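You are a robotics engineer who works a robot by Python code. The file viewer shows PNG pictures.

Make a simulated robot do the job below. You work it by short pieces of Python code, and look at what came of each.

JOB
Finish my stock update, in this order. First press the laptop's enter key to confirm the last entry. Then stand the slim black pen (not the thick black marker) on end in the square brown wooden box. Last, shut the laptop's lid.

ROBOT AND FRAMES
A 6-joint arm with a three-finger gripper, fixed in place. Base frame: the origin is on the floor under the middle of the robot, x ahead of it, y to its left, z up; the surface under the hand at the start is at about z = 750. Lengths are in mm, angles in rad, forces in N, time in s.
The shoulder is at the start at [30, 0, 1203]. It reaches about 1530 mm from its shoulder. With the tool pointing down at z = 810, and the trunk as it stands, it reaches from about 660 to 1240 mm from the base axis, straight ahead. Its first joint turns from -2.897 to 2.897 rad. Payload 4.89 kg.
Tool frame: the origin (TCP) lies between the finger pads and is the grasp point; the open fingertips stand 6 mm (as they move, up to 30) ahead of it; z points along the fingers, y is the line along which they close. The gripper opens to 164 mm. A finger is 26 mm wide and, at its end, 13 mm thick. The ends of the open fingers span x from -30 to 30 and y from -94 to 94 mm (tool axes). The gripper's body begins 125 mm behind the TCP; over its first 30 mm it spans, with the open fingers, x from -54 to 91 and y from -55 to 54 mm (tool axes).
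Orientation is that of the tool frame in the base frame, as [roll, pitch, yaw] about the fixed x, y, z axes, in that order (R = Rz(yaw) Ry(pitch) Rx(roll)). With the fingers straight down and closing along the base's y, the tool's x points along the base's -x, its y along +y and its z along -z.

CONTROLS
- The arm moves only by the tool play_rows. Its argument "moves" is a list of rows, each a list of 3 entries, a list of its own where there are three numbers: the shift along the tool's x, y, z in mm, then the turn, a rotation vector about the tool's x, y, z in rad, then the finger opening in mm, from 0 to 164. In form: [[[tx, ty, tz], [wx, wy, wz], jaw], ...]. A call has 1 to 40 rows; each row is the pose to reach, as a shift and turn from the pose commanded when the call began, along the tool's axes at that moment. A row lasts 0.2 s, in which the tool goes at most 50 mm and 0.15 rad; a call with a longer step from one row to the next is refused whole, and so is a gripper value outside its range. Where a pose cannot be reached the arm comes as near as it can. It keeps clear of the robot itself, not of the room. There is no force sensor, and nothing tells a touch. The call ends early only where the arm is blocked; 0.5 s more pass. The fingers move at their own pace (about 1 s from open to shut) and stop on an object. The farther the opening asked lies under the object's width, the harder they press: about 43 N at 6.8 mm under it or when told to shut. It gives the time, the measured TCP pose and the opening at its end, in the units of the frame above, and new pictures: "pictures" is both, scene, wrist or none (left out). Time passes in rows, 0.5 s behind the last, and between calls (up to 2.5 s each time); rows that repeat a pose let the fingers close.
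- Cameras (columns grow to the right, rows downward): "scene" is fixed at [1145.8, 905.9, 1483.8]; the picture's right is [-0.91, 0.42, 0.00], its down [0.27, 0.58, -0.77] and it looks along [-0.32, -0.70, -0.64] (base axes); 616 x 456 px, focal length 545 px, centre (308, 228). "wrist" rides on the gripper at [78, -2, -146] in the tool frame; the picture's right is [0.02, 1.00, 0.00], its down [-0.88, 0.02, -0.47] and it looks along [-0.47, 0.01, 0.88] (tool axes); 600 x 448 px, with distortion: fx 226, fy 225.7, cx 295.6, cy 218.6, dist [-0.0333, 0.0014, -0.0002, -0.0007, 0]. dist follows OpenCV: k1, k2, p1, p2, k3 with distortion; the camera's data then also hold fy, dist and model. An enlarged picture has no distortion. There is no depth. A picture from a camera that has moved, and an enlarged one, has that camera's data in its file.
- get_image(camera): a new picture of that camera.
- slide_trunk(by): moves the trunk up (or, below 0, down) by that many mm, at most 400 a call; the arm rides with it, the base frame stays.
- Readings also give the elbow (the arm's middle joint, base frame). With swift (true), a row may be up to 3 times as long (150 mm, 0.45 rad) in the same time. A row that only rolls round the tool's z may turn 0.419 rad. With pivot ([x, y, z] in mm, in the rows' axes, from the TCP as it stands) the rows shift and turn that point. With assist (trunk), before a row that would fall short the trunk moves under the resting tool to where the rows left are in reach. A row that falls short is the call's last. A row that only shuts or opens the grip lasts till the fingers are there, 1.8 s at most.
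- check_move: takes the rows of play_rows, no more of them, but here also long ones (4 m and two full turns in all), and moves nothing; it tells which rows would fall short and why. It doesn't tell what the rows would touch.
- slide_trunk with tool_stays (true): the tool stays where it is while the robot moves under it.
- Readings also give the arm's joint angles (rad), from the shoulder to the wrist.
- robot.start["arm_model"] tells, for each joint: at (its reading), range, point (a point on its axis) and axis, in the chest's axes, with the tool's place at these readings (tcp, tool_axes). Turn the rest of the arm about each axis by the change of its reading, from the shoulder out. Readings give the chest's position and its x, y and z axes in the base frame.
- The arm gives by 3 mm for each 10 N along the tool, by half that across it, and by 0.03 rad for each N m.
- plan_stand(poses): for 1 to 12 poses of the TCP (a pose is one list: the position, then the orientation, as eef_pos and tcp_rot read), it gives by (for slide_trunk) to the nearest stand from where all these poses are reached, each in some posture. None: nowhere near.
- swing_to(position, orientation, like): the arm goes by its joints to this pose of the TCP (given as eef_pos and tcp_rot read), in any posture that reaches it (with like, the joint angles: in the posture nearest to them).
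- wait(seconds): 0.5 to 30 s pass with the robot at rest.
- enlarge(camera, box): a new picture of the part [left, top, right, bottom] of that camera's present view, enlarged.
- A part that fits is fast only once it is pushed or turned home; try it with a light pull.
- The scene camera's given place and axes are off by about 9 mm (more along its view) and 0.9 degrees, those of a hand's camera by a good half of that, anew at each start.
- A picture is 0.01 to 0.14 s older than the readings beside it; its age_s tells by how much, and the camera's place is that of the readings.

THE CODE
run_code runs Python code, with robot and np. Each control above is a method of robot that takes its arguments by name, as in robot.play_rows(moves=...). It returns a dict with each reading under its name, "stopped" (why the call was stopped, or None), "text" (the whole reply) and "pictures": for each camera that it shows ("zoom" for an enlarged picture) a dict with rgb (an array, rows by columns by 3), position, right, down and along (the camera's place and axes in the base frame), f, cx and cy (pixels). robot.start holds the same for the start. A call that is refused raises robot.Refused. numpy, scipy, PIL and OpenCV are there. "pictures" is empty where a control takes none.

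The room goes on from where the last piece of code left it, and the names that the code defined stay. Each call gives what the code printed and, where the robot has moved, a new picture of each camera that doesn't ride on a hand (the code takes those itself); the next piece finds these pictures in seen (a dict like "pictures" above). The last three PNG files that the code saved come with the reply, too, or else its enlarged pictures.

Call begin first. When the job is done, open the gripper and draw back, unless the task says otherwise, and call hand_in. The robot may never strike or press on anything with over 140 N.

Request:
begin()

```text
The code runs in /workdir/runs/start0.
clock: 0.0
eef_pos: [668.8, 51.9, 1105.0]
tcp_rot: [3.141, 0.0, 3.141]
finger_gap: 163.7
joint angles: [-0.082, 0.244, 0.0, 2.328, 0.0, 1.571, 0.082]
elbow: [174.0, 10.4, 1774.7]
trunk travel left (down, up): [-250.0, 140.0]
chest position: [-0.7, 1.0, 1203.8]
chest axes: [[1.0, -0.0002, 0.0], [0.0002, 1.0, 0.0], [0.0, 0.0, 1.0]]
at 0 s; pictures: scene
```

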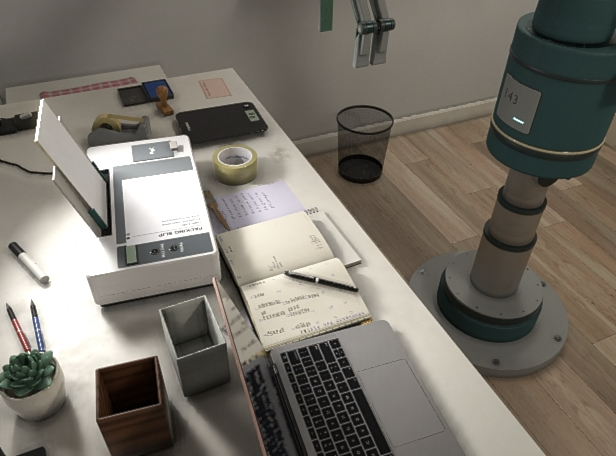

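```python
import pprint
from PIL import Image
s=robot.start
for k,v in s.items():
    if k!='pictures': print(k, v)
for k,v in s['pictures'].items():
    print(k,{a:b for a,b in v.items() if a!='rgb'})
r=robot.get_image(camera='wrist')
print(r.keys()); print(r['text'])
p=r['pictures']['wrist']; print({a:b for a,b in p.items() if a!='rgb'})
Image.fromarray(p['rgb']).resize((1200,896),Image.LANCZOS).save('w.png')
Image.fromarray(s['pictures']['scene']['rgb']).resize((1232,912),Image.LANCZOS).save('s.png')
```

```text
stopped None
text clock: 0.0
eef_pos: [668.8, 51.9, 1105.0]
tcp_rot: [3.141, 0.0, 3.141]
finger_gap: 163.7
joint angles: [-0.082, 0.244, 0.0, 2.328, 0.0, 1.571, 0.082]
elbow: [174.0, 10.4, 1774.7]
trunk travel left (down, up): [-250.0, 140.0]
chest position: [-0.7, 1.0, 1203.8]
chest axes: [[1.0, -0.0002, 0.0], [0.0002, 1.0, 0.0], [0.0, 0.0, 1.0]]
clock 0.0
eef_pos [668.8, 51.9, 1105.0]
tcp_rot [3.141, 0.0, 3.141]
finger_gap 163.7
joint angles [-0.082, 0.244, 0.0, 2.328, 0.0, 1.571, 0.082]
elbow [174.0, 10.4, 1774.7]
trunk travel left (down, up) [-250.0, 140.0]
chest position [-0.7, 1.0, 1203.8]
chest axes [[1.0, -0.0002, 0.0], [0.0002, 1.0, 0.0], [0.0, 0.0, 1.0]]
arm_model {'at': [-0.08238, 0.24452, 0.0, 2.32897, 0.0, 1.5708, 0.08255], 'range': [[-2.86234, 2.86234], [-0.90757, 1.46608], [0.0, 0.0], [0.48869, 2.9147], [-2.86234, 2.86234], [-2.00713, 2.00713], [-3.00197, 3.00197]], 'point': [[30.0, 0.0, -178.0], [30.0, 0.0, 0.0], [72.9, 3.5, 172.6], [173.0, 11.8, 575.2], [569.0, 44.5, 198.9], [668.6, 52.7, 198.9], [668.6, 52.7, 133.9]], 'axis': [[0.0, 0.0, -1.0], [0.0, 0.0, 0.0], [0.0, 0.0, 0.0], [0.0, 0.0, 0.0], [0.9966, 0.0823, 0.0], [-0.0823, 0.9966, 0.0], [0.0001, 0.0, -1.0]], 'slides': [False, False, False, False, False, False, False], 'tcp': [668.6, 52.7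, -98.1], 'tool_axes': [[-1.0, 0.0001, -0.0001], [0.0001, 1.0, 0.0], [0.0001, 0.0, -1.0]]}
scene {'position': array([1145.8,  905.9, 1483.8]), 'right': array([-0.9078,  0.4194,  0.    ]), 'down': array([ 0.2694,  0.5831, -0.7664]), 'along': array([-0.3214, -0.6958, -0.6423]), 'f': 544.6, 'cx': 308.0, 'cy': 228.0, 'age_s': 0.024}
wrist {'position': array([ 590. ,   51.1, 1251.2]), 'right': array([-2.000e-02,  9.998e-01, -6.000e-04]), 'down': array([0.8804, 0.0179, 0.4739]), 'along': array([ 0.4738,  0.0089, -0.8806]), 'f': 226.0, 'cx': 295.6, 'cy': 218.6, 'fy': 225.7, 'dist': array([-0.0333,  0.0014, -0.0002, -0.0007,  0.    ]), 'model': 'radial', 'age_s': 0.04}
dict_keys(['stopped', 'text', 'taken', 'pictures'])
taken
{'position': array([ 590. ,   51.1, 1251.2]), 'right': array([-2.000e-02,  9.998e-01, -6.000e-04]), 'down': array([0.8804, 0.0179, 0.4739]), 'along': array([ 0.4738,  0.0089, -0.8806]), 'f': 226.0, 'cx': 295.6, 'cy': 218.6, 'fy': 225.7, 'dist': array([-0.0333,  0.0014, -0.0002, -0.0007,  0.    ]), 'model': 'radial', 'age_s': 0.04}
at 0 s; pictures: w.png, s.png
```

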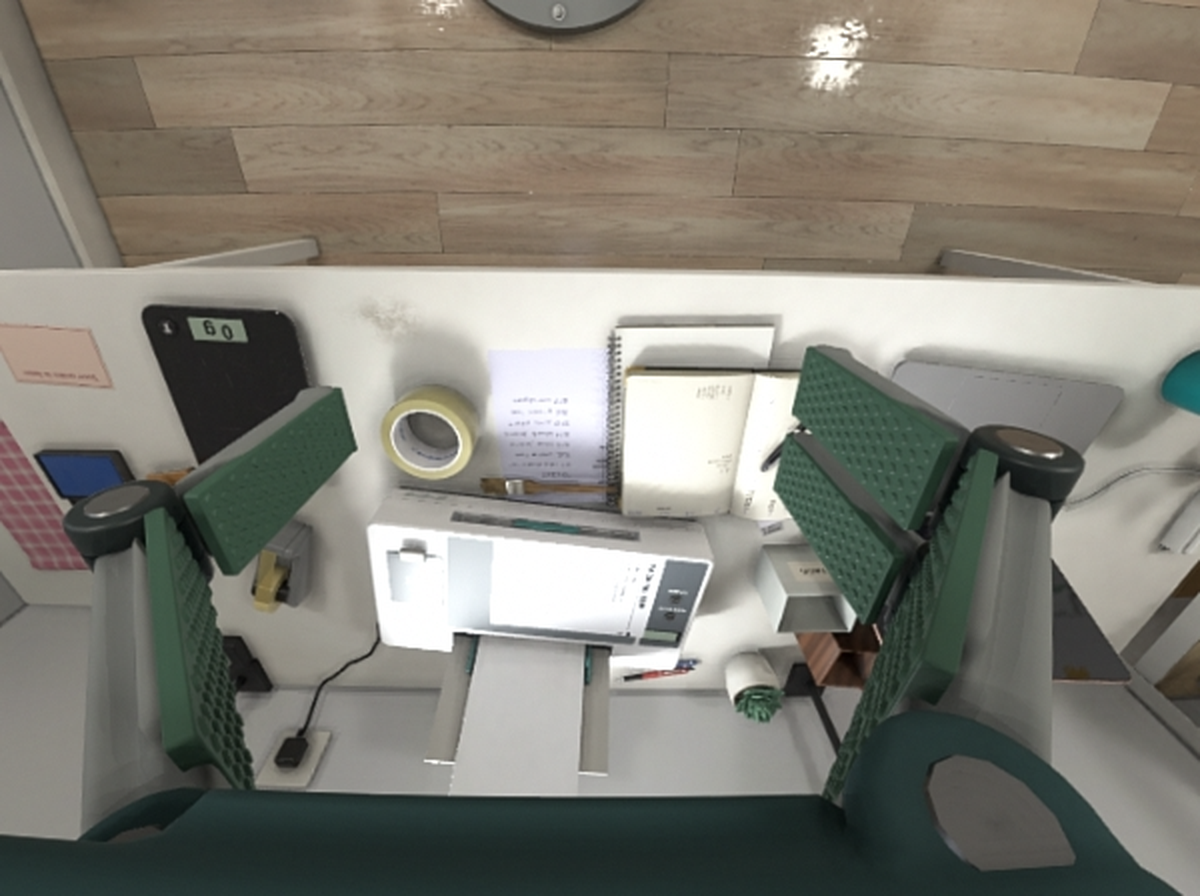

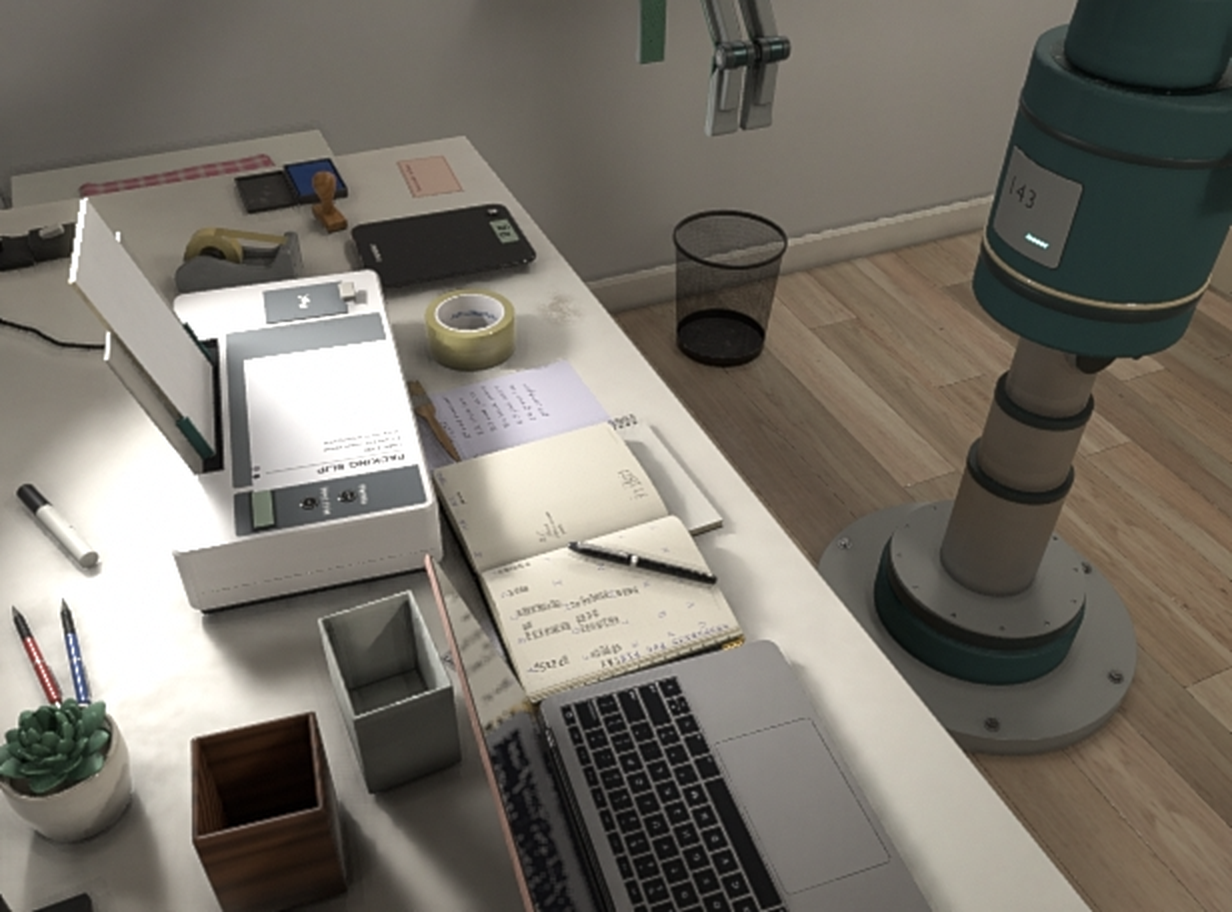

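```python
import cv2
from scipy.spatial.transform import Rotation as Rot
np.set_printoptions(precision=3,suppress=True,linewidth=150)
def ray(p,u,v):
    if 'dist' in p and p.get('dist') is not None:
        K=np.array([[p['f'],0,p['cx']],[0,p.get('fy',p['f']),p['cy']],[0,0,1]])
        x,y=cv2.undistortPointsIter(np.array([[[u,v]]],float),K,np.array(p['dist'],float),None,None,(3,100,1e-9))[0,0]
    else:
        x=(u-p['cx'])/p['f'];y=(v-p['cy'])/p.get('fy',p['f'])
    d=np.array(p['along'])+x*np.array(p['right'])+y*np.array(p['down'])
    return np.array(p['position'],float),d/np.linalg.norm(d)
def onz(p,u,v,z):
    o,d=ray(p,u,v); return o+d*(z-o[2])/d[2]
def proj(p,X):
    X=np.atleast_2d(np.array(X,float))-np.array(p['position'])
    c=np.stack([X@p['right'],X@p['down'],X@p['along']],1)
    x=c[:,0]/c[:,2];y=c[:,1]/c[:,2]
    if p.get('dist') is not None:
        k1,k2,p1,p2,k3=p['dist'];r2=x*x+y*y;f=1+k1*r2+k2*r2**2+k3*r2**3
        x,y=x*f+2*p1*x*y+p2*(r2+2*x*x),y*f+p1*(r2+2*y*y)+2*p2*x*y
    return np.stack([p['cx']+p['f']*x,p['cy']+p.get('fy',p['f'])*y],1)
def tri(obs):
    A=np.zeros((3,3));b=np.zeros(3);rs=[]
    for p,u,v in obs:
        o,d=ray(p,u,v);M=np.eye(3)-np.outer(d,d);A+=M;b+=M@o;rs.append((o,M))
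    X=np.linalg.solve(A,b)
    return X,np.array([np.linalg.norm(M@(X-o)) for o,M in rs])
S0=robot.start['pictures']['scene'];W0=p
for n,(u,v,z) in dict(pen1=(285,272,775),pen2=(358,290,775),lap_fl=(388,321,765),lap_hinge=(268,352,765),box=(130,387,850),gbox=(193,327,850),deskedge=(540,455,750),deskcorner=(233,68,750)).items():
    print(n,onz(S0,u,v,z))
for n,(u,v,z) in dict(lap1=(450,181,765),lap2=(562,193,765),lid=(565,340,950),edge=(300,135,750)).items():
    print(n,onz(W0,u,v,z))
print(tri([(S0,388,321),(W0,448,181)]))
r=robot.wait(seconds=0.5);print(r)
```

```text
pen1 [882.805 235.164 775.   ]
pen2 [782.364 331.796 775.   ]
lap_fl [765.798 408.882 765.   ]
lap_hinge [975.619 383.312 765.   ]
box [1185.292  420.966  850.   ]
gbox [1080.336  355.829  850.   ]
deskedge [691.19  696.776 750.   ]
deskcorner [ 661.106 -721.07   750.   ]
lap1 [747.127 405.903 765.   ]
lap2 [768.409 698.48  765.   ]
lid [1061.063  688.785  950.   ]
edge [659.169  61.481 750.   ]
(array([755.287, 404.788, 755.233]), array([5.926, 5.926]))
{'stopped': None, 'text': 'clock: 0.5\neef_pos: [668.9, 52.0, 1105.0]\ntcp_rot: [3.141, 0.0, 3.141]\nfinger_gap: 163.7\njoint angles: [-0.082, 0.244, 0.0, 2.328, 0.0, 1.571, 0.082]\nelbow: [174.0, 10.4, 1774.7]\ntrunk travel left (down, up): [-250.0, 140.0]\nchest position: [-0.7, 1.0, 1203.8]\nchest axes: [[1.0, 0.0, 0.0], [0.0, 1.0, 0.0], [0.0, 0.0, 1.0]]', 'clock': 0.5, 'eef_pos': [668.9, 52.0, 1105.0], 'tcp_rot': [3.141, 0.0, 3.141], 'finger_gap': 163.7, 'joint angles': [-0.082, 0.244, 0.0, 2.328, 0.0, 1.571, 0.082], 'elbow': [174.0, 10.4, 1774.7], 'trunk travel left (down, up)': [-250.0, 140.0], 'chest position': [-0.7, 1.0, 1203.8], 'chest axes': [[1.0, 0.0, 0.0], [0.0, 1.0, 0.0], [0.0, 0.0, 1.0]], 'pictures': {}}
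at 1 s; pictures: scene
```

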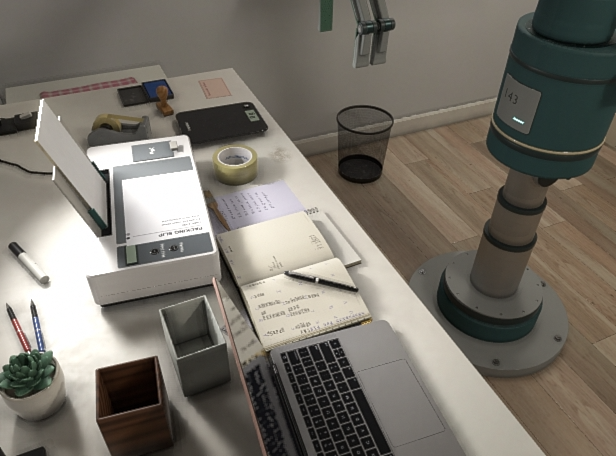

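```python
ST={}
def upd(r):
    ST['pos']=np.array(r['eef_pos'],float);ST['R']=Rot.from_euler('xyz',r['tcp_rot']).as_matrix();ST['gap']=r['finger_gap'];ST['r']=r
    return r
upd(r); ST['jaw']=164
def show(r):
    print('t',r['clock'],'pos',r['eef_pos'],'rot',r['tcp_rot'],'gap',r['finger_gap'],'q',r['joint angles'],'elbow',r['elbow'],'stopped',r['stopped'])
RD=np.array([[-1,0,0],[0,1,0],[0,0,-1.]])
def Rz(a):return Rot.from_euler('z',a).as_matrix()
def Ry(a):return Rot.from_euler('y',a).as_matrix()
def Rx(a):return Rot.from_euler('x',a).as_matrix()
def rows_for(way,step=40,astep=0.12):
    # way: list of (pos,R,jaw)
    p0,R0=ST['pos'],ST['R'];rows=[];pa,Ra=p0,R0
    for pb,Rb,j in way:
        pb=np.array(pb,float)
        rv=Rot.from_matrix(Ra.T@Rb).as_rotvec()
        n=max(1,int(np.ceil(max(np.linalg.norm(pb-pa)/step,np.linalg.norm(rv)/astep))))
        for i in range(1,n+1):
            pp=pa+(pb-pa)*i/n;RR=Ra@Rot.from_rotvec(rv*i/n).as_matrix()
            rows.append([(R0.T@(pp-p0)).tolist(),Rot.from_matrix(R0.T@RR).as_rotvec().tolist(),float(j)])
        pa,Ra=pb,Rb
    return rows
def go(pos=None,R=None,jaw=None,step=40,astep=0.12,hold=0,quiet=False,**kw):
    if pos is None:pos=ST['pos']
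    if R is None:R=ST['R']
    if jaw is None:jaw=ST['jaw']
    rows=rows_for([(pos,R,jaw)],step,astep); rows+= [rows[-1]]*hold
    assert len(rows)<=40,len(rows)
    r=robot.play_rows(moves=rows,**kw);upd(r);ST['jaw']=jaw
    if not quiet or r['stopped']:show(r)
    return r
def chk(way,step=40,astep=0.12):
    rows=rows_for(way,1e9,1e9)
    r=robot.check_move(moves=rows);print(r['text']);return r
PICS={}
def wr(name,save=True,sc=2):
    p=robot.get_image(camera='wrist')['pictures']['wrist'];PICS[name]=p
    if save:Image.fromarray(p['rgb']).resize((600*sc,448*sc),Image.LANCZOS).save(name+'.png')
    return p
def zoom(name,cam,box,save=True):
    p=robot.enlarge(camera=cam,box=list(box))['pictures']['zoom'];PICS[name]=p
    if save:Image.fromarray(p['rgb']).save(name+'.png')
    return p
chk([((760,540,1105),RD,164)])
go((760,540,1105),RD)
wr('w1')
```

```text
every row is in reach
t 4.2 pos [761.1, 538.9, 1104.6] rot [3.141, 0.0, 3.141] gap 163.7 q [-0.635, 0.614, 0.0, 2.121, 0.0, 1.571, 0.635] elbow [303.9, 202.1, 1687.6] stopped None
at 4 s; pictures: scene, w1.png
```

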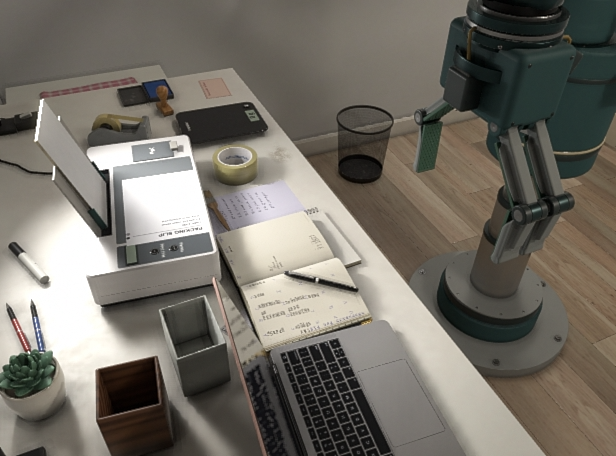

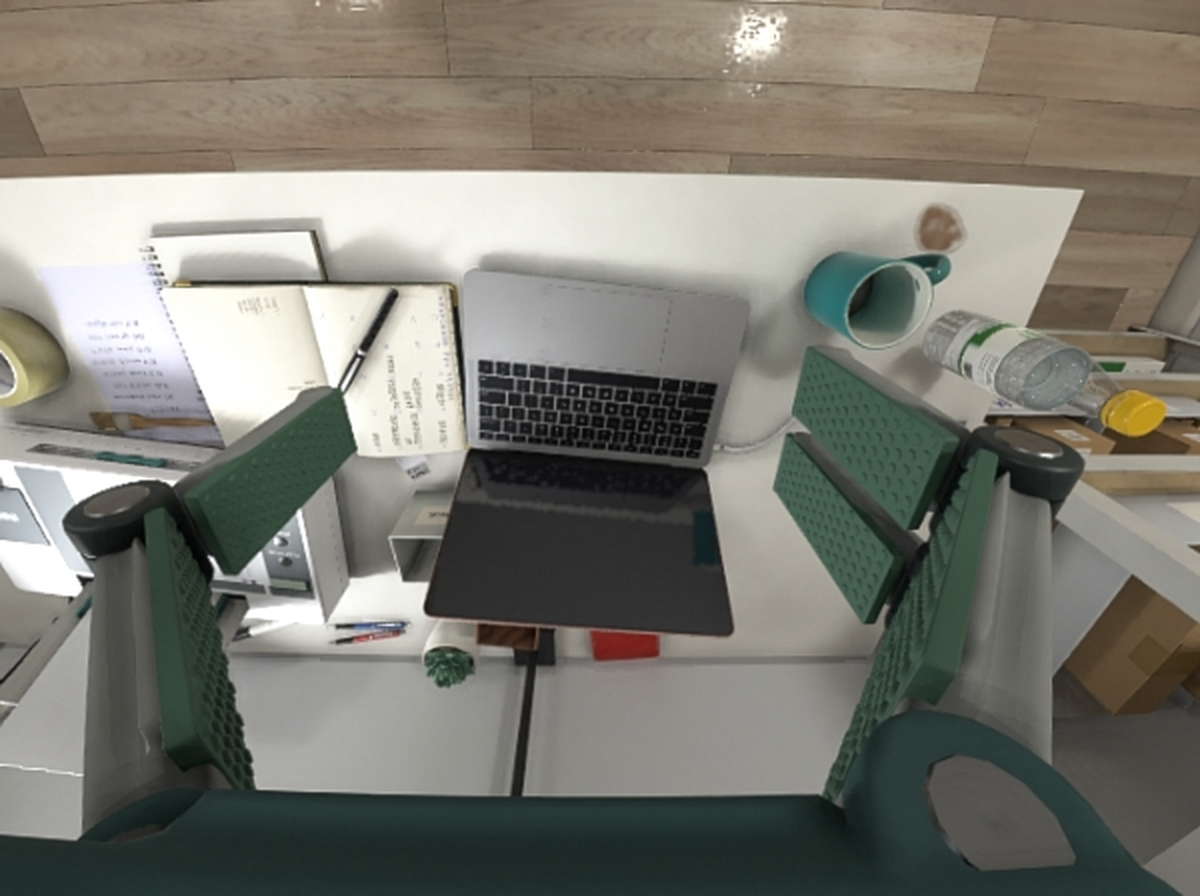

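```python
z=zoom('z1','wrist',(225,125,385,245));print(z['rgb'].shape,{a:b for a,b in z.items() if a!='rgb'})
z=zoom('z2','scene',(260,310,410,456))
z=zoom('z3','scene',(260,240,380,330))
```

```text
(447, 600, 3) {'position': array([ 684.3,  538. , 1251.4]), 'right': array([-0.021,  1.   ,  0.001]), 'down': array([0.881, 0.018, 0.473]), 'along': array([ 0.473,  0.011, -0.881]), 'f': 831.5, 'cx': 264.4, 'cy': 348.7, 'age_s': 0.026}
at 4 s; pictures: z1.png, z2.png, z3.png
```

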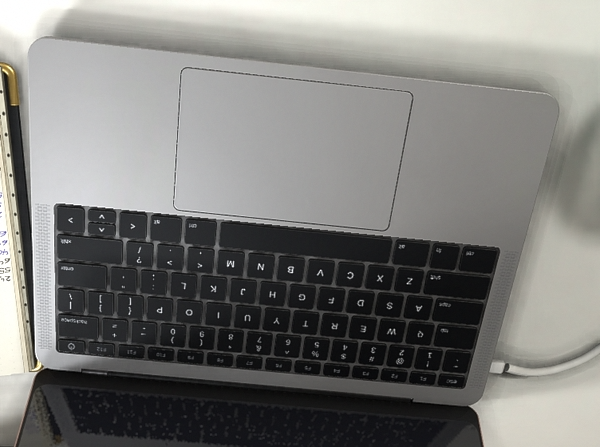

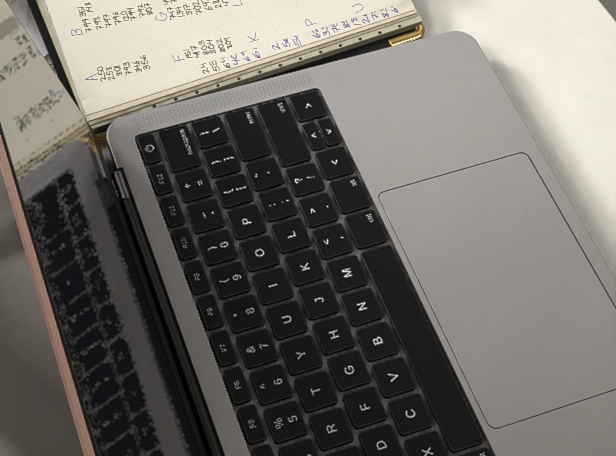

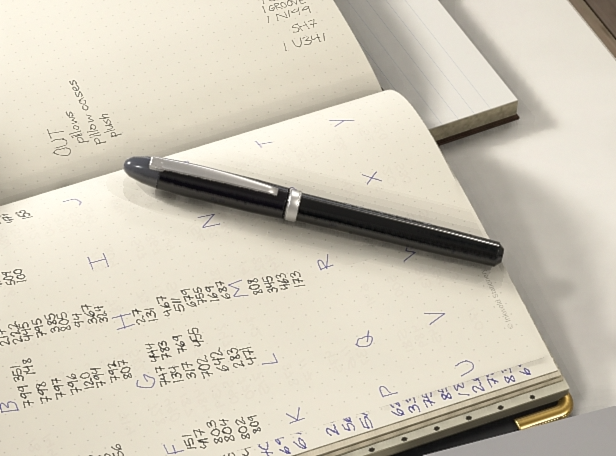

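```python
Rt=Ry(-0.7)@RD;print(Rt[:,2])
chk([((800,400,1150),Rt,164)])
go((800,400,1150),Rt)
wr('w2')
```

```text
[ 0.644  0.    -0.765]
every row is in reach
t 6.5 pos [800.2, 401.2, 1150.2] rot [-3.137, 0.699, -3.134] gap 163.7 q [-0.606, 0.361, 0.0, 2.337, -0.445, 1.012, 0.73] elbow [200.9, 118.1, 1757.8] stopped None
at 7 s; pictures: scene, w2.png
```

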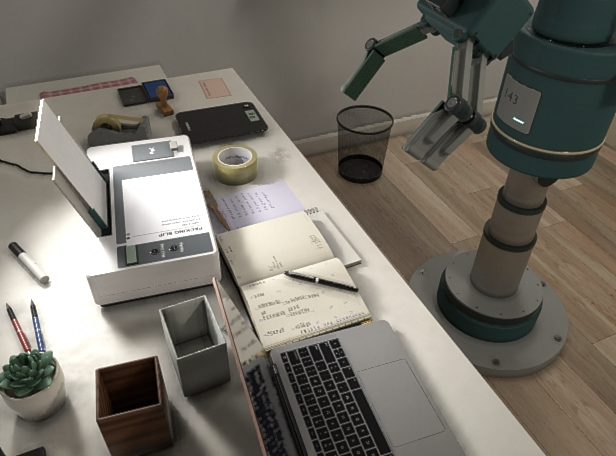

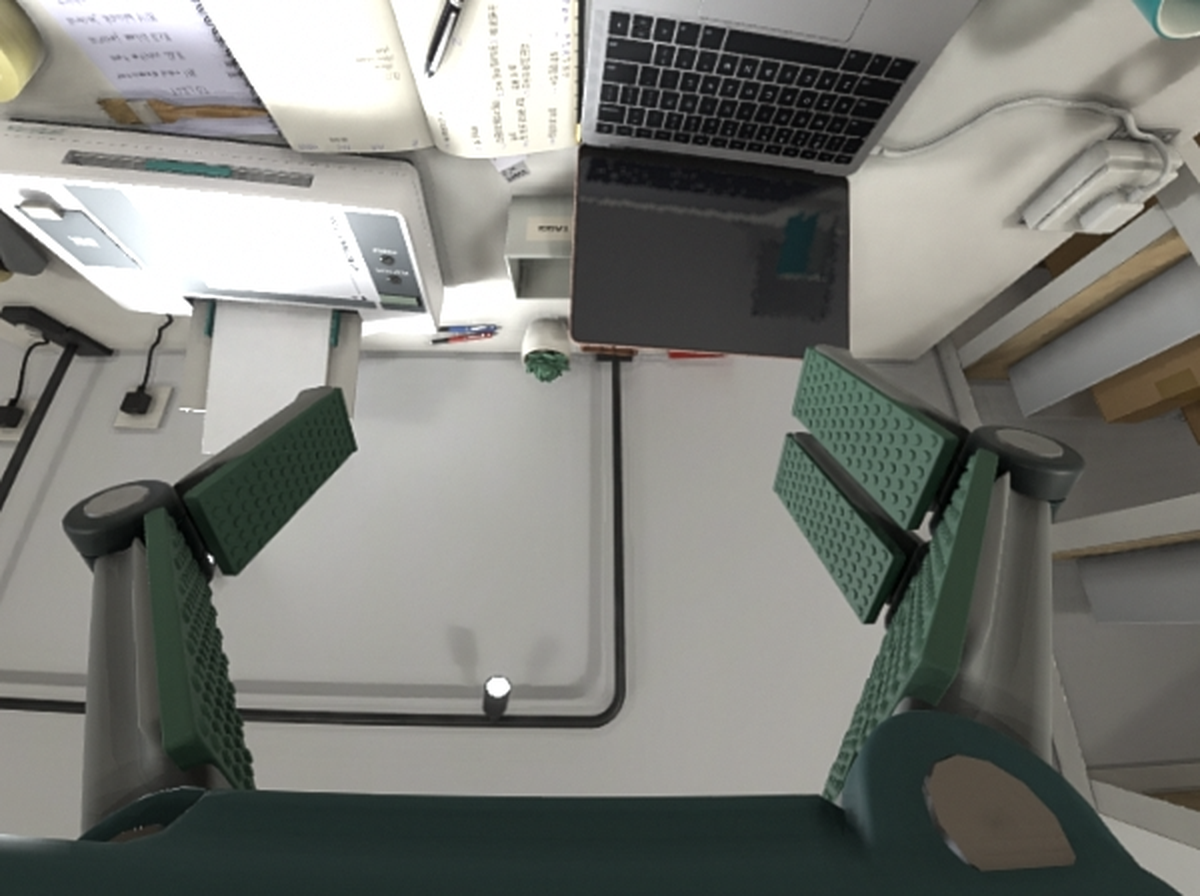

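```python
import time
sift=cv2.SIFT_create(nfeatures=1500,contrastThreshold=0.02)
VIEWS={}
def hires(name,cam='wrist',nx=3,ny=3,area=None):
    full=robot.get_image(camera=cam)['pictures'][cam]
    H,W=full['rgb'].shape[:2]
    if area is None: area=(0,0,W,H if cam=='scene' else 396)
    x0,y0,x1,y1=area;tiles=[];N=[];D=[]
    for j in range(ny):
        for i in range(nx):
            b=[int(x0+(x1-x0)*i/nx),int(y0+(y1-y0)*j/ny),int(x0+(x1-x0)*(i+1)/nx),int(y0+(y1-y0)*(j+1)/ny)]
            z=robot.enlarge(camera=cam,box=b)['pictures']['zoom'];tiles.append(z)
            g=cv2.cvtColor(z['rgb'],cv2.COLOR_RGB2GRAY)
            kp,de=sift.detectAndCompute(g,None)
            if de is None:continue
            uv=np.array([k.pt for k in kp])
            N.append((uv-[z['cx'],z['cy']])/z['f']);D.append(de)
    VIEWS[name]=dict(cam=cam,full=full,tiles=tiles,n=np.vstack(N),d=np.vstack(D),pos=ST['pos'].copy(),R=ST['R'].copy())
    PICS[name]=full
    print(name,len(VIEWS[name]['n']))
t=time.time()
go((820,400,1020),RD)
hires('a');print(time.time()-t)
Image.fromarray(PICS['a']['rgb']).resize((1200,896),Image.LANCZOS).save('a.png')
for z in VIEWS['a']['tiles']:print(z['position'],z['along'],z['f'],z['cx'],z['cy'],z['rgb'].shape)
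```

```text
t 8.2 pos [819.7, 399.2, 1019.9] rot [3.142, 0.003, -3.141] gap 164.1 q [-0.469, 0.667, 0.0, 2.271, -0.002, 1.571, 0.468] elbow [355.9, 166.8, 1668.7] stopped None
a 4390
19.497990608215332
[ 742.8  399.  1164.7] [ 0.474  0.009 -0.88 ] 595.9 854.3 655.4 (447, 600, 3)
[ 742.8  399.  1164.7] [ 0.474  0.009 -0.88 ] 651.9 285.7 677.6 (447, 600, 3)
[ 742.8  399.  1164.7] [ 0.474  0.009 -0.88 ] 583.2 -273.1 649.6 (447, 600, 3)
[ 742.8  399.  1164.7] [ 0.474  0.009 -0.88 ] 620.3 863.8 283.6 (447, 600, 3)
[ 742.8  399.  1164.7] [ 0.474  0.009 -0.88 ] 670.5 286.2 285.4 (447, 600, 3)
[ 742.8  399.  1164.7] [ 0.474  0.009 -0.88 ] 609.3 -284.0 283.1 (447, 600, 3)
[ 742.8  399.  1164.7] [ 0.474  0.009 -0.88 ] 604.5 857.2 -96.1 (447, 600, 3)
[ 742.8  399.  1164.7] [ 0.474  0.009 -0.88 ] 659.0 285.9 -110.0 (447, 600, 3)
[ 742.8  399.  1164.7] [ 0.474  0.009 -0.88 ] 592.4 -276.4 -92.4 (447, 600, 3)
at 8 s; pictures: scene, a.png
```

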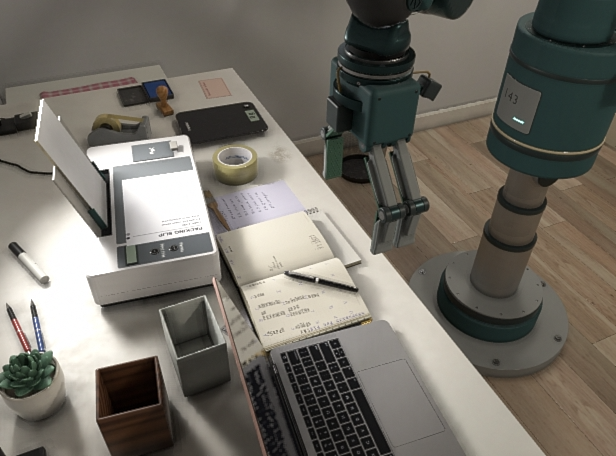

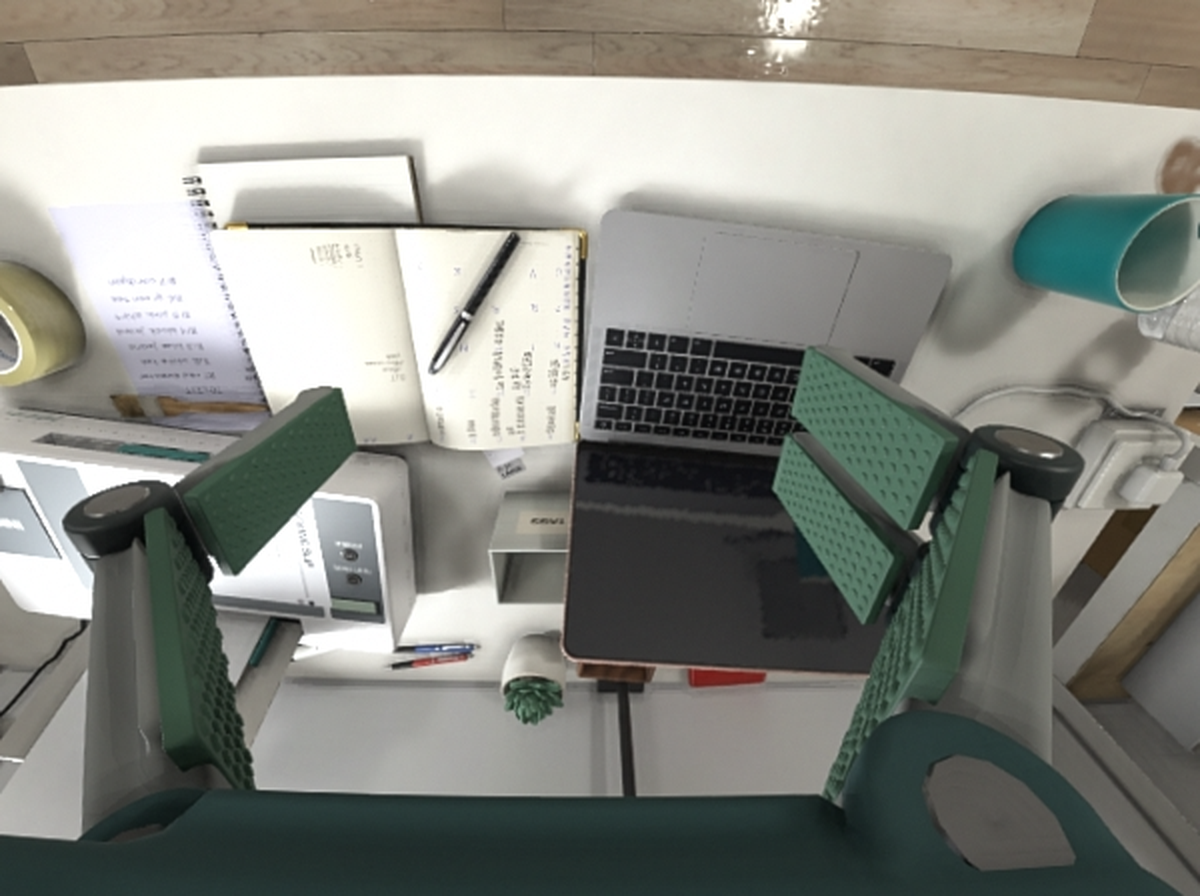

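```python
print(tri([(PICS['w1'],426/2,612/2),(PICS['a'],564/2,657/2),(S0,214,279)]))
go((860,400,1030),Rz(-1.3)@RD);hires('b')
Image.fromarray(PICS['b']['rgb']).resize((1200,896),Image.LANCZOS).save('b.png')
go((860,380,1030),RD)
go((860,340,1030),Rz(1.3)@RD);hires('c')
Image.fromarray(PICS['c']['rgb']).resize((1200,896),Image.LANCZOS).save('c.png')
```

```text
(array([1041.137,  383.98 ,  953.512]), array([4.051, 1.919, 5.957]))
t 10.9 pos [858.0, 402.8, 1030.5] rot [3.14, -0.001, 1.835] gap 163.6 q [-0.45, 0.703, 0.0, 2.215, 0.002, 1.569, 1.756] elbow [374.3, 167.3, 1651.4] stopped None
b 5134
t 13.5 pos [860.4, 378.5, 1030.0] rot [3.137, -0.002, -3.135] gap 163.6 q [-0.426, 0.695, 0.0, 2.224, 0.005, 1.573, 0.419] elbow [375.1, 157.6, 1658.0] stopped None
t 16.1 pos [859.8, 341.4, 1029.6] rot [3.139, -0.005, -1.84] gap 163.6 q [-0.389, 0.674, 0.0, 2.239, -0.003, 1.578, -0.911] elbow [372.9, 142.2, 1666.1] stopped None
c 4977
at 16 s; pictures: scene, b.png, c.png
```

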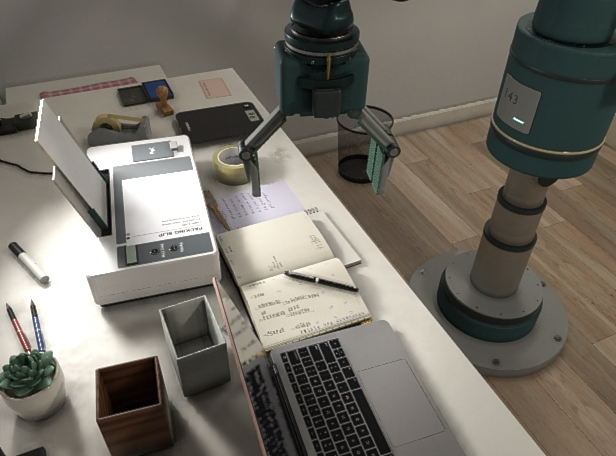

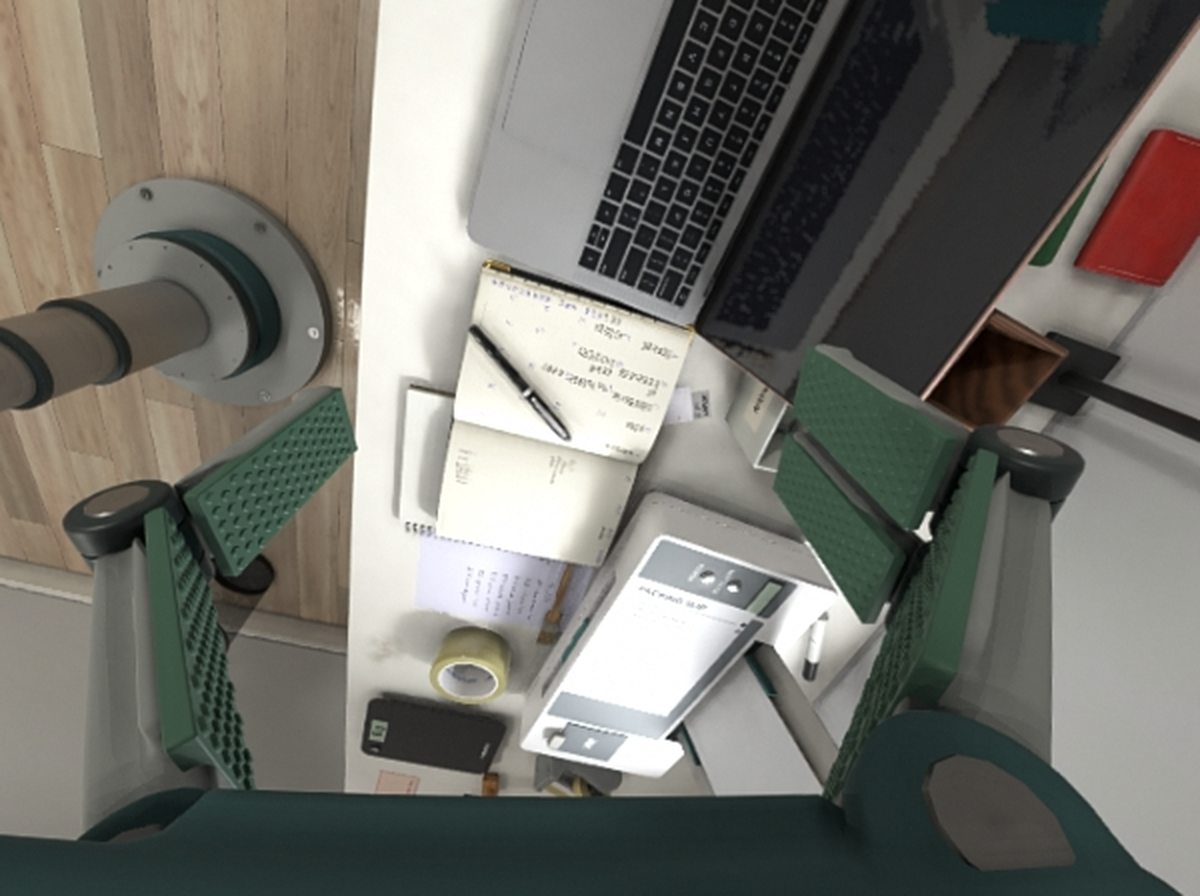

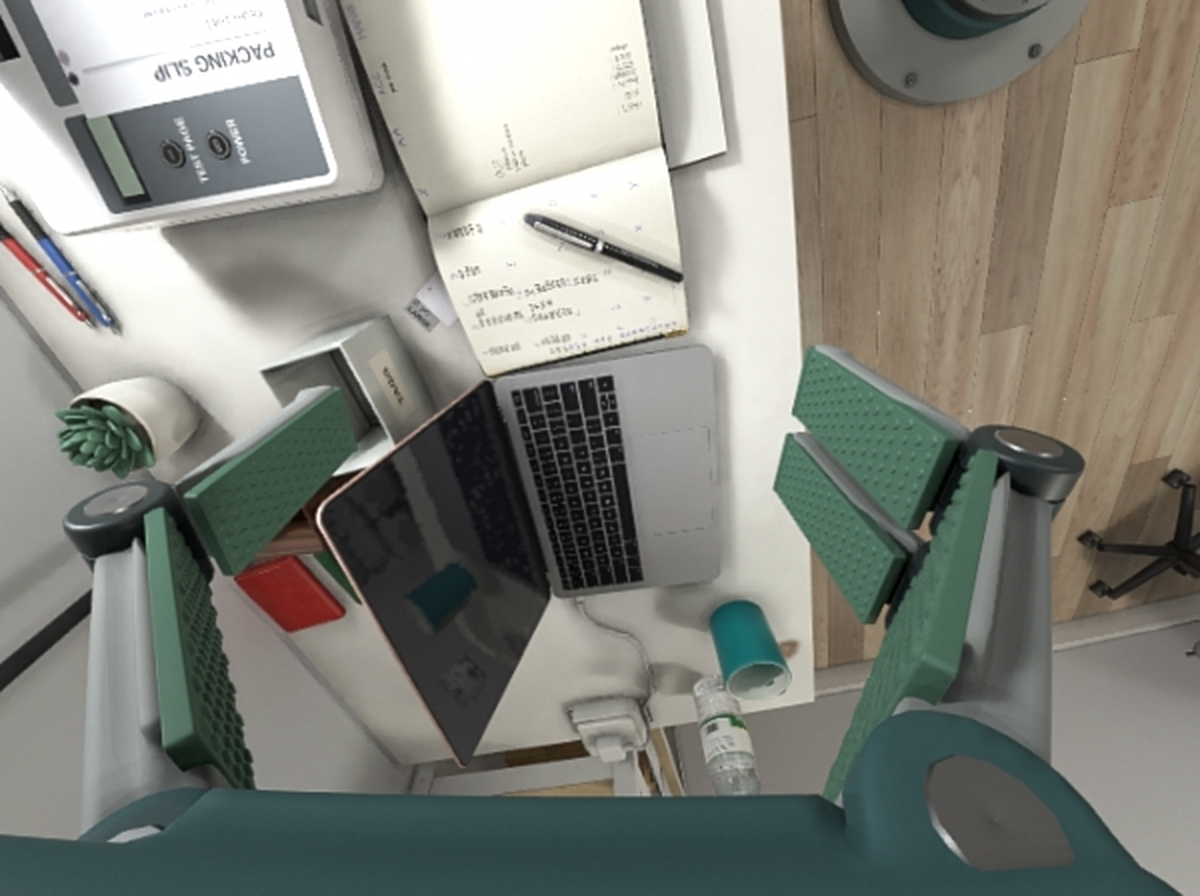

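```python
go((900,380,1080),RD)
hires('d')
chk([((1140,420,1080),RD,164)])
go((1140,420,1080),RD);hires('e')
Image.fromarray(PICS['e']['rgb']).resize((1200,896),Image.LANCZOS).save('e.png')
go((1120,520,1080),Rz(-0.9)@RD);hires('f')
Image.fromarray(PICS['f']['rgb']).resize((1200,896),Image.LANCZOS).save('f.png')
```

```text
t 18.7 pos [902.2, 379.2, 1077.8] rot [3.139, 0.001, 3.137] gap 163.6 q [-0.408, 0.696, 0.0, 2.112, 0.002, 1.569, 0.414] elbow [377.8, 150.8, 1659.7] stopped None
d 4493
every row is in reach
t 20.5 pos [1138.0, 419.0, 1084.0] rot [-3.136, -0.006, 3.141] gap 164.0 q [-0.361, 1.162, 0.0, 1.677, -0.002, 1.58, 0.363] elbow [540.4, 188.7, 1437.4] stopped None
e 3987
t 22.4 pos [1121.2, 520.9, 1079.7] rot [3.138, 0.003, 2.237] gap 164.0 q [-0.447, 1.241, 0.0, 1.606, -0.002, 1.566, 1.353] elbow [535.8, 241.1, 1394.2] stopped None
f 4420
at 22 s; pictures: scene, e.png, f.png
```

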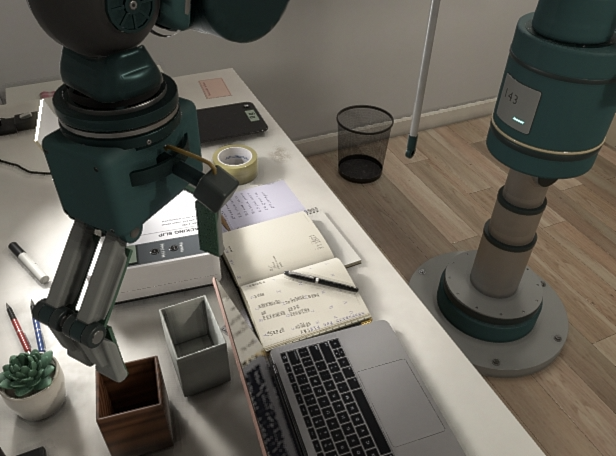

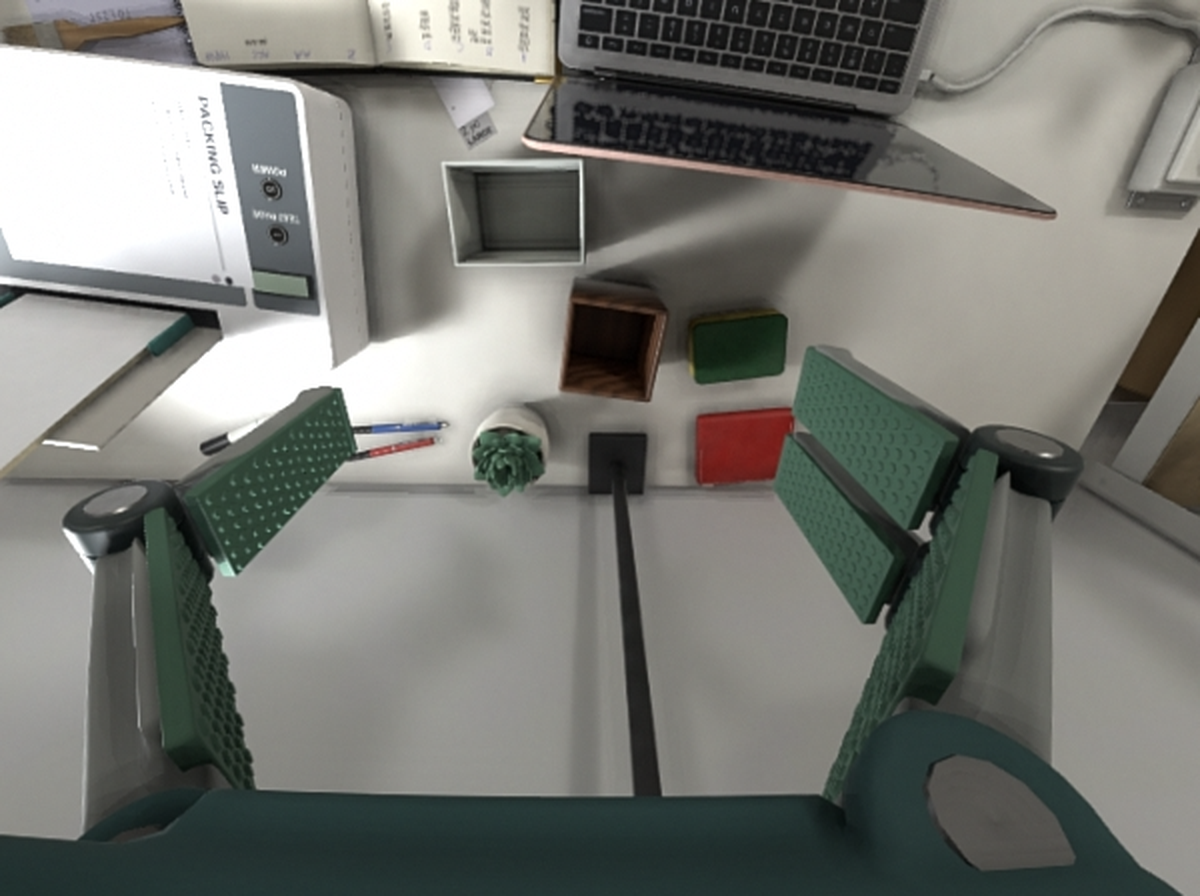

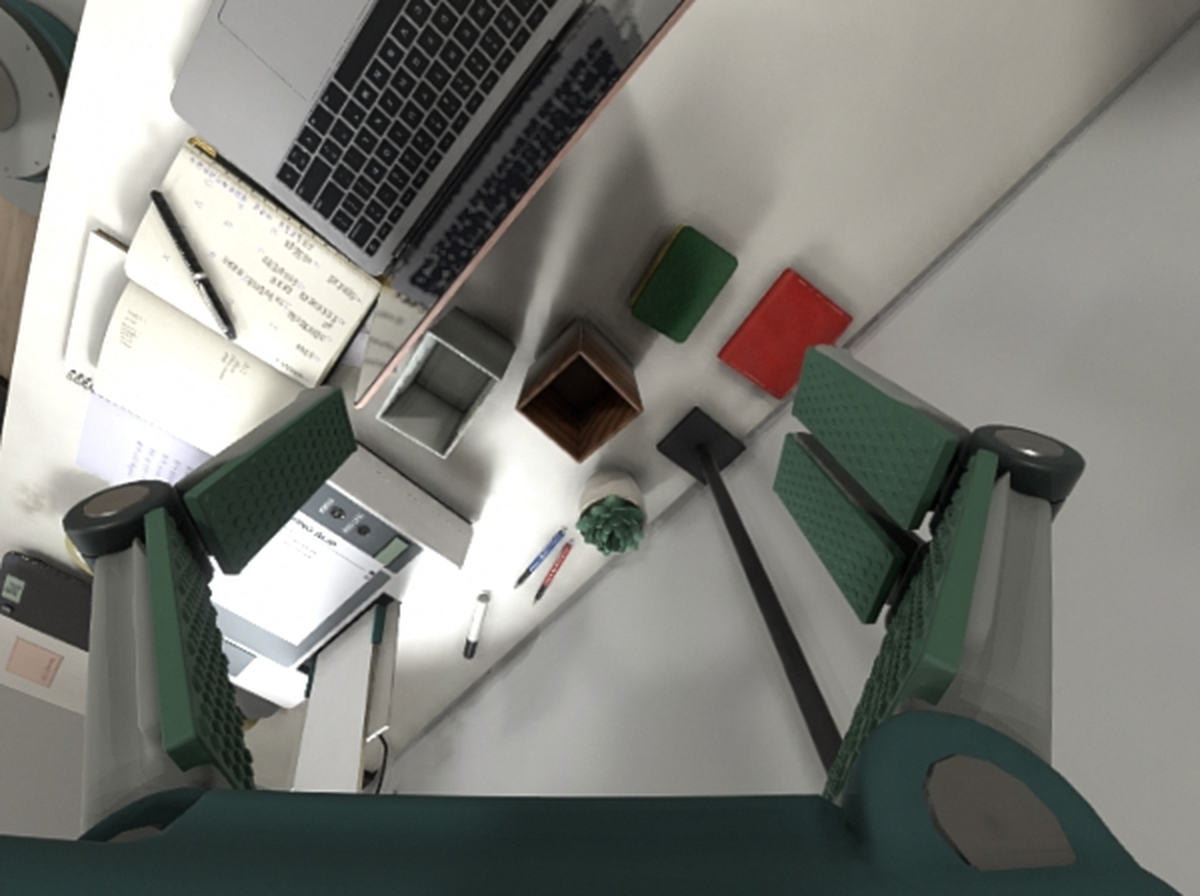

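```python
go((900,380,1100),RD)
go((760,200,1080),RD);hires('g')
hires('S','scene',4,4)
from scipy.optimize import least_squares
from scipy.sparse import lil_matrix
def camR(p):
    M=np.array([p['right'],p['down'],p['along']],float).T
    U,_,Vt=np.linalg.svd(M);return U@Vt
names=list(VIEWS)
def match(a,b):
    A,B=VIEWS[a],VIEWS[b]
    def root(d):
        d=d/(d.sum(1,keepdims=True)+1e-9);return np.sqrt(d).astype(np.float32)
    da,db=root(A['d']),root(B['d'])
    ra=np.c_[A['n'],np.ones(len(da))]@camR(A['full']).T;rb=np.c_[B['n'],np.ones(len(db))]@camR(B['full']).T
    ra/=np.linalg.norm(ra,axis=1,keepdims=True);rb/=np.linalg.norm(rb,axis=1,keepdims=True)
    oa,ob=A['full']['position'],B['full']['position']
    Pa=oa+ra*((765-oa[2])/ra[:,2])[:,None];Pb=ob+rb*((765-ob[2])/rb[:,2])[:,None]
    from scipy.spatial.distance import cdist
    G=cdist(Pa,Pb);Dm=2-2*da@db.T
    Dm[G>60]=4
    i2=np.argsort(Dm,1)[:,:2];ii=np.arange(len(da))
    d1=Dm[ii,i2[:,0]];d2=Dm[ii,i2[:,1]]
    ok=(d1<0.55*d2)&(d1<0.2)&(Dm.argmin(0)[i2[:,0]]==ii)&(Pa[:,0]>660)&(Pa[:,0]<1400)&(ra[:,2]<-0.3)
    m=np.c_[ii[ok],i2[ok,0]]
    if len(m)<12:return m[:0]
    E,inl=cv2.findEssentialMat(A['n'][m[:,0]],B['n'][m[:,1]],np.eye(3),cv2.RANSAC,0.9999,0.002)
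    return m[inl.ravel()>0]
M={}
for i,a in enumerate(names):
    for b in names[i+1:]:
        M[a,b]=match(a,b);print(a,b,len(M[a,b]),end='; ')
```

```text
t 24.5 pos [899.5, 377.2, 1099.7] rot [3.133, 0.016, -3.139] gap 163.7 q [-0.408, 0.667, 0.0, 2.091, 0.002, 1.552, 0.407] elbow [368.2, 146.3, 1667.5] stopped None
t 26.2 pos [763.2, 201.7, 1079.7] rot [3.136, -0.003, -3.138] gap 163.7 q [-0.265, 0.438, 0.0, 2.299, 0.005, 1.573, 0.262] elbow [273.6, 67.2, 1741.8] stopped None
g 3952
S 6573
a b 221; a c 172; a d 359; a e 27; a f 91; a g 146; a S 86; b c 158; b d 265; b e 80; b f 166; b g 75; b S 168; c d 271; c e 37; c f 105; c g 134; c S 113; d e 67; d f 158; d g 141; d S 115; e f 139; e g 18; e S 102; f g 47; f S 227; g S 50;
at 26 s; pictures: scene, 113_zoom.png, 114_zoom.png, 115_zoom.png
```

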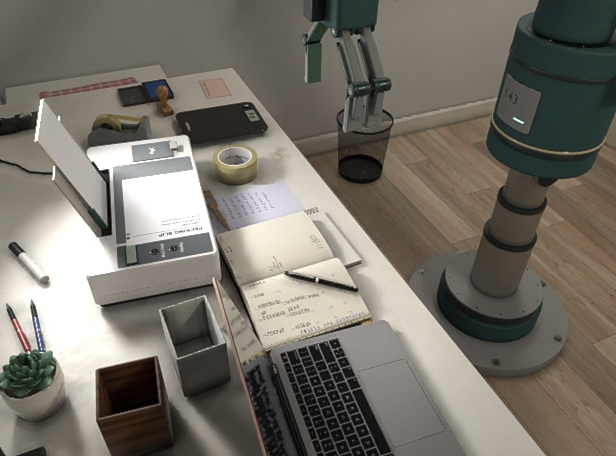

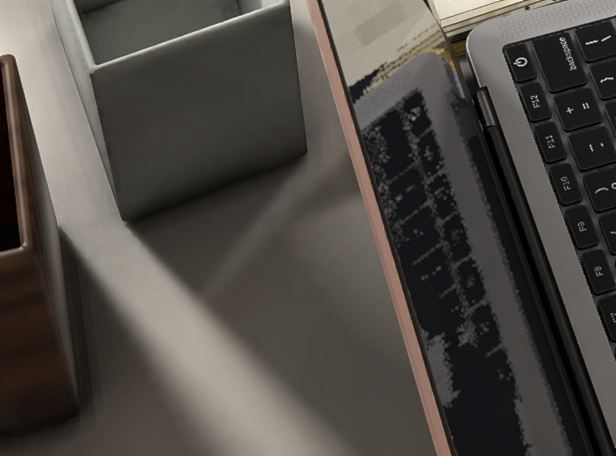

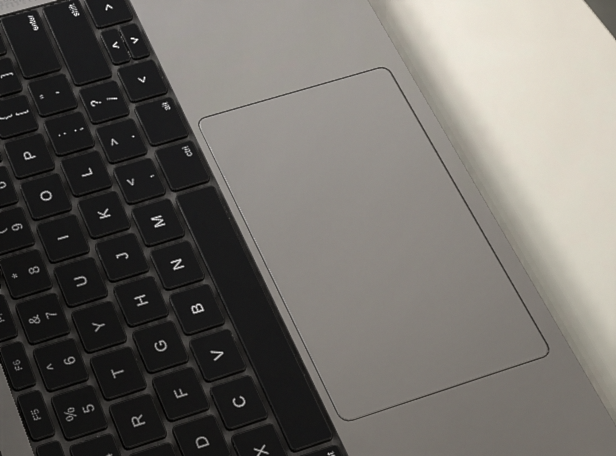

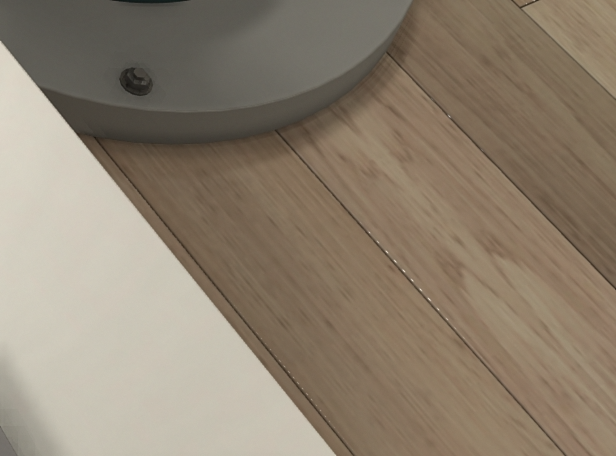

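```python
def fit(names,M,sp=0.7,sr=0.003):
    def poses(x):
        out={}
        for i,n in enumerate(names):
            p=VIEWS[n]['full'];R=camR(p);o=np.array(p['position'],float);e=x[6+6*i:12+6*i]
            if VIEWS[n]['cam']=='wrist':
                o=o+R@x[:3];R=R@Rot.from_rotvec(x[3:6]).as_matrix()
            out[n]=(o+e[:3],Rot.from_rotvec(e[3:]).as_matrix()@R)
        return out
    def res(x):
        P=poses(x);r=[]
        for (a,b),m in M.items():
            if len(m)==0 or a not in P or b not in P:continue
            oa,Ra=P[a];ob,Rb=P[b]
            ra=np.c_[VIEWS[a]['n'][m[:,0]],np.ones(len(m))]@Ra.T;rb=np.c_[VIEWS[b]['n'][m[:,1]],np.ones(len(m))]@Rb.T
            t=ob-oa;la=np.cross(t,rb);lb=np.cross(ra,t)
            e=(ra*la).sum(1)/np.sqrt(((la@Ra)[:,:2]**2).sum(1)+((lb@Rb)[:,:2]**2).sum(1))
            e=e/0.001;r.append(np.sign(e)*np.sqrt(2*np.log1p(e*e/2)))
        r.append(x[:3]/3);r.append(x[3:6]/0.006)
        for i,n in enumerate(names):
            e=x[6+6*i:12+6*i]
            if VIEWS[n]['cam']=='wrist': r.append(e[:3]/sp);r.append(e[3:]/sr)
            else: r.append(e[:3]/8);r.append(e[3:]/0.012)
        return np.concatenate(r)
    s=least_squares(res,np.zeros(6+6*len(names)),x_scale=np.tile([1,1,1,.002,.002,.002],1+len(names)))
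    cov=np.linalg.inv(s.jac.T@s.jac)
    return s.x,poses(s.x),np.sqrt(np.diag(cov)),s.fun
X,POSES,sd,fun=fit(names,M)
np.set_printoptions(precision=4)
print(np.median(np.abs(fun)));print('mount',X[:6],sd[:6])
for i,n in enumerate(names):print(n,X[6+6*i:12+6*i])
def fix(p,cam=None,view=None):
    q=dict(p)
    if view is not None:o,R=POSES[view]
    elif np.linalg.norm(np.array(p['position'])-S0['position'])<1:o,R=POSES['S']
    else:
        R=camR(p);o=np.array(p['position'])+R@X[:3];R=R@Rot.from_rotvec(X[3:6]).as_matrix()
    q.update(position=o,right=R[:,0],down=R[:,1],along=R[:,2]);return q
def vp(n):return fix(VIEWS[n]['full'],view=n)
# cloud
CL=[]
for (a,b),m in M.items():
    for i,j in m:
        pa=dict(vp(a),f=1,fy=1,cx=0,cy=0,dist=None);pb=dict(vp(b),f=1,fy=1,cx=0,cy=0,dist=None)
        P,e=tri([(pa,*VIEWS[a]['n'][i]),(pb,*VIEWS[b]['n'][j])])
        if e[0]<0.25 and np.linalg.norm(pa['position']-pb['position'])>120:CL.append(P)
CL=np.array(CL);print(len(CL))
kb=CL[(CL[:,0]>850)&(CL[:,0]<950)&(CL[:,1]>410)&(CL[:,1]<680)]
print('kb z',np.percentile(kb[:,2],[10,25,50,75,90]))
nb=CL[(CL[:,0]>780)&(CL[:,0]<950)&(CL[:,1]>240)&(CL[:,1]<360)]
print('nb z',np.percentile(nb[:,2],[10,25,50,75,90]))
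nb=CL[(CL[:,0]>780)&(CL[:,0]<950)&(CL[:,1]>-100)&(CL[:,1]<50)]
print('paper z',np.percentile(nb[:,2],[10,25,50,75,90]))
```

```text
0.21613405541702893
mount [ 8.3297  3.0249  2.6481 -0.0025 -0.0008  0.0081] [0.4657 1.3895 2.4882 0.0015 0.0016 0.0019]
a [-0.1843 -1.1695  0.8516  0.0019 -0.0013  0.0007]
b [ 0.6285  0.2572  0.2551  0.002  -0.0019 -0.0014]
c [-0.0654  0.5336 -1.5123 -0.0023 -0.0031  0.0008]
d [ 0.0362 -0.7354  0.4152  0.0003 -0.0019 -0.0007]
e [-0.3329  1.373   0.0917 -0.0016  0.0017 -0.0006]
f [ 0.3106 -0.629  -0.9244 -0.0003  0.0004 -0.0015]
g [-0.4212  0.2596  0.7744  0.0021 -0.0018  0.0008]
S [ 3.7058 14.4186  6.3616  0.0116  0.0193  0.0084]
2641
kb z [763.8646 764.4975 765.2385 765.668  766.149 ]
nb z [773.5818 775.4588 777.4567 780.6482 784.2683]
paper z [750.5946 750.9429 751.3011 752.0979 761.1915]
at 26 s; pictures: none, as the robot has not moved
```

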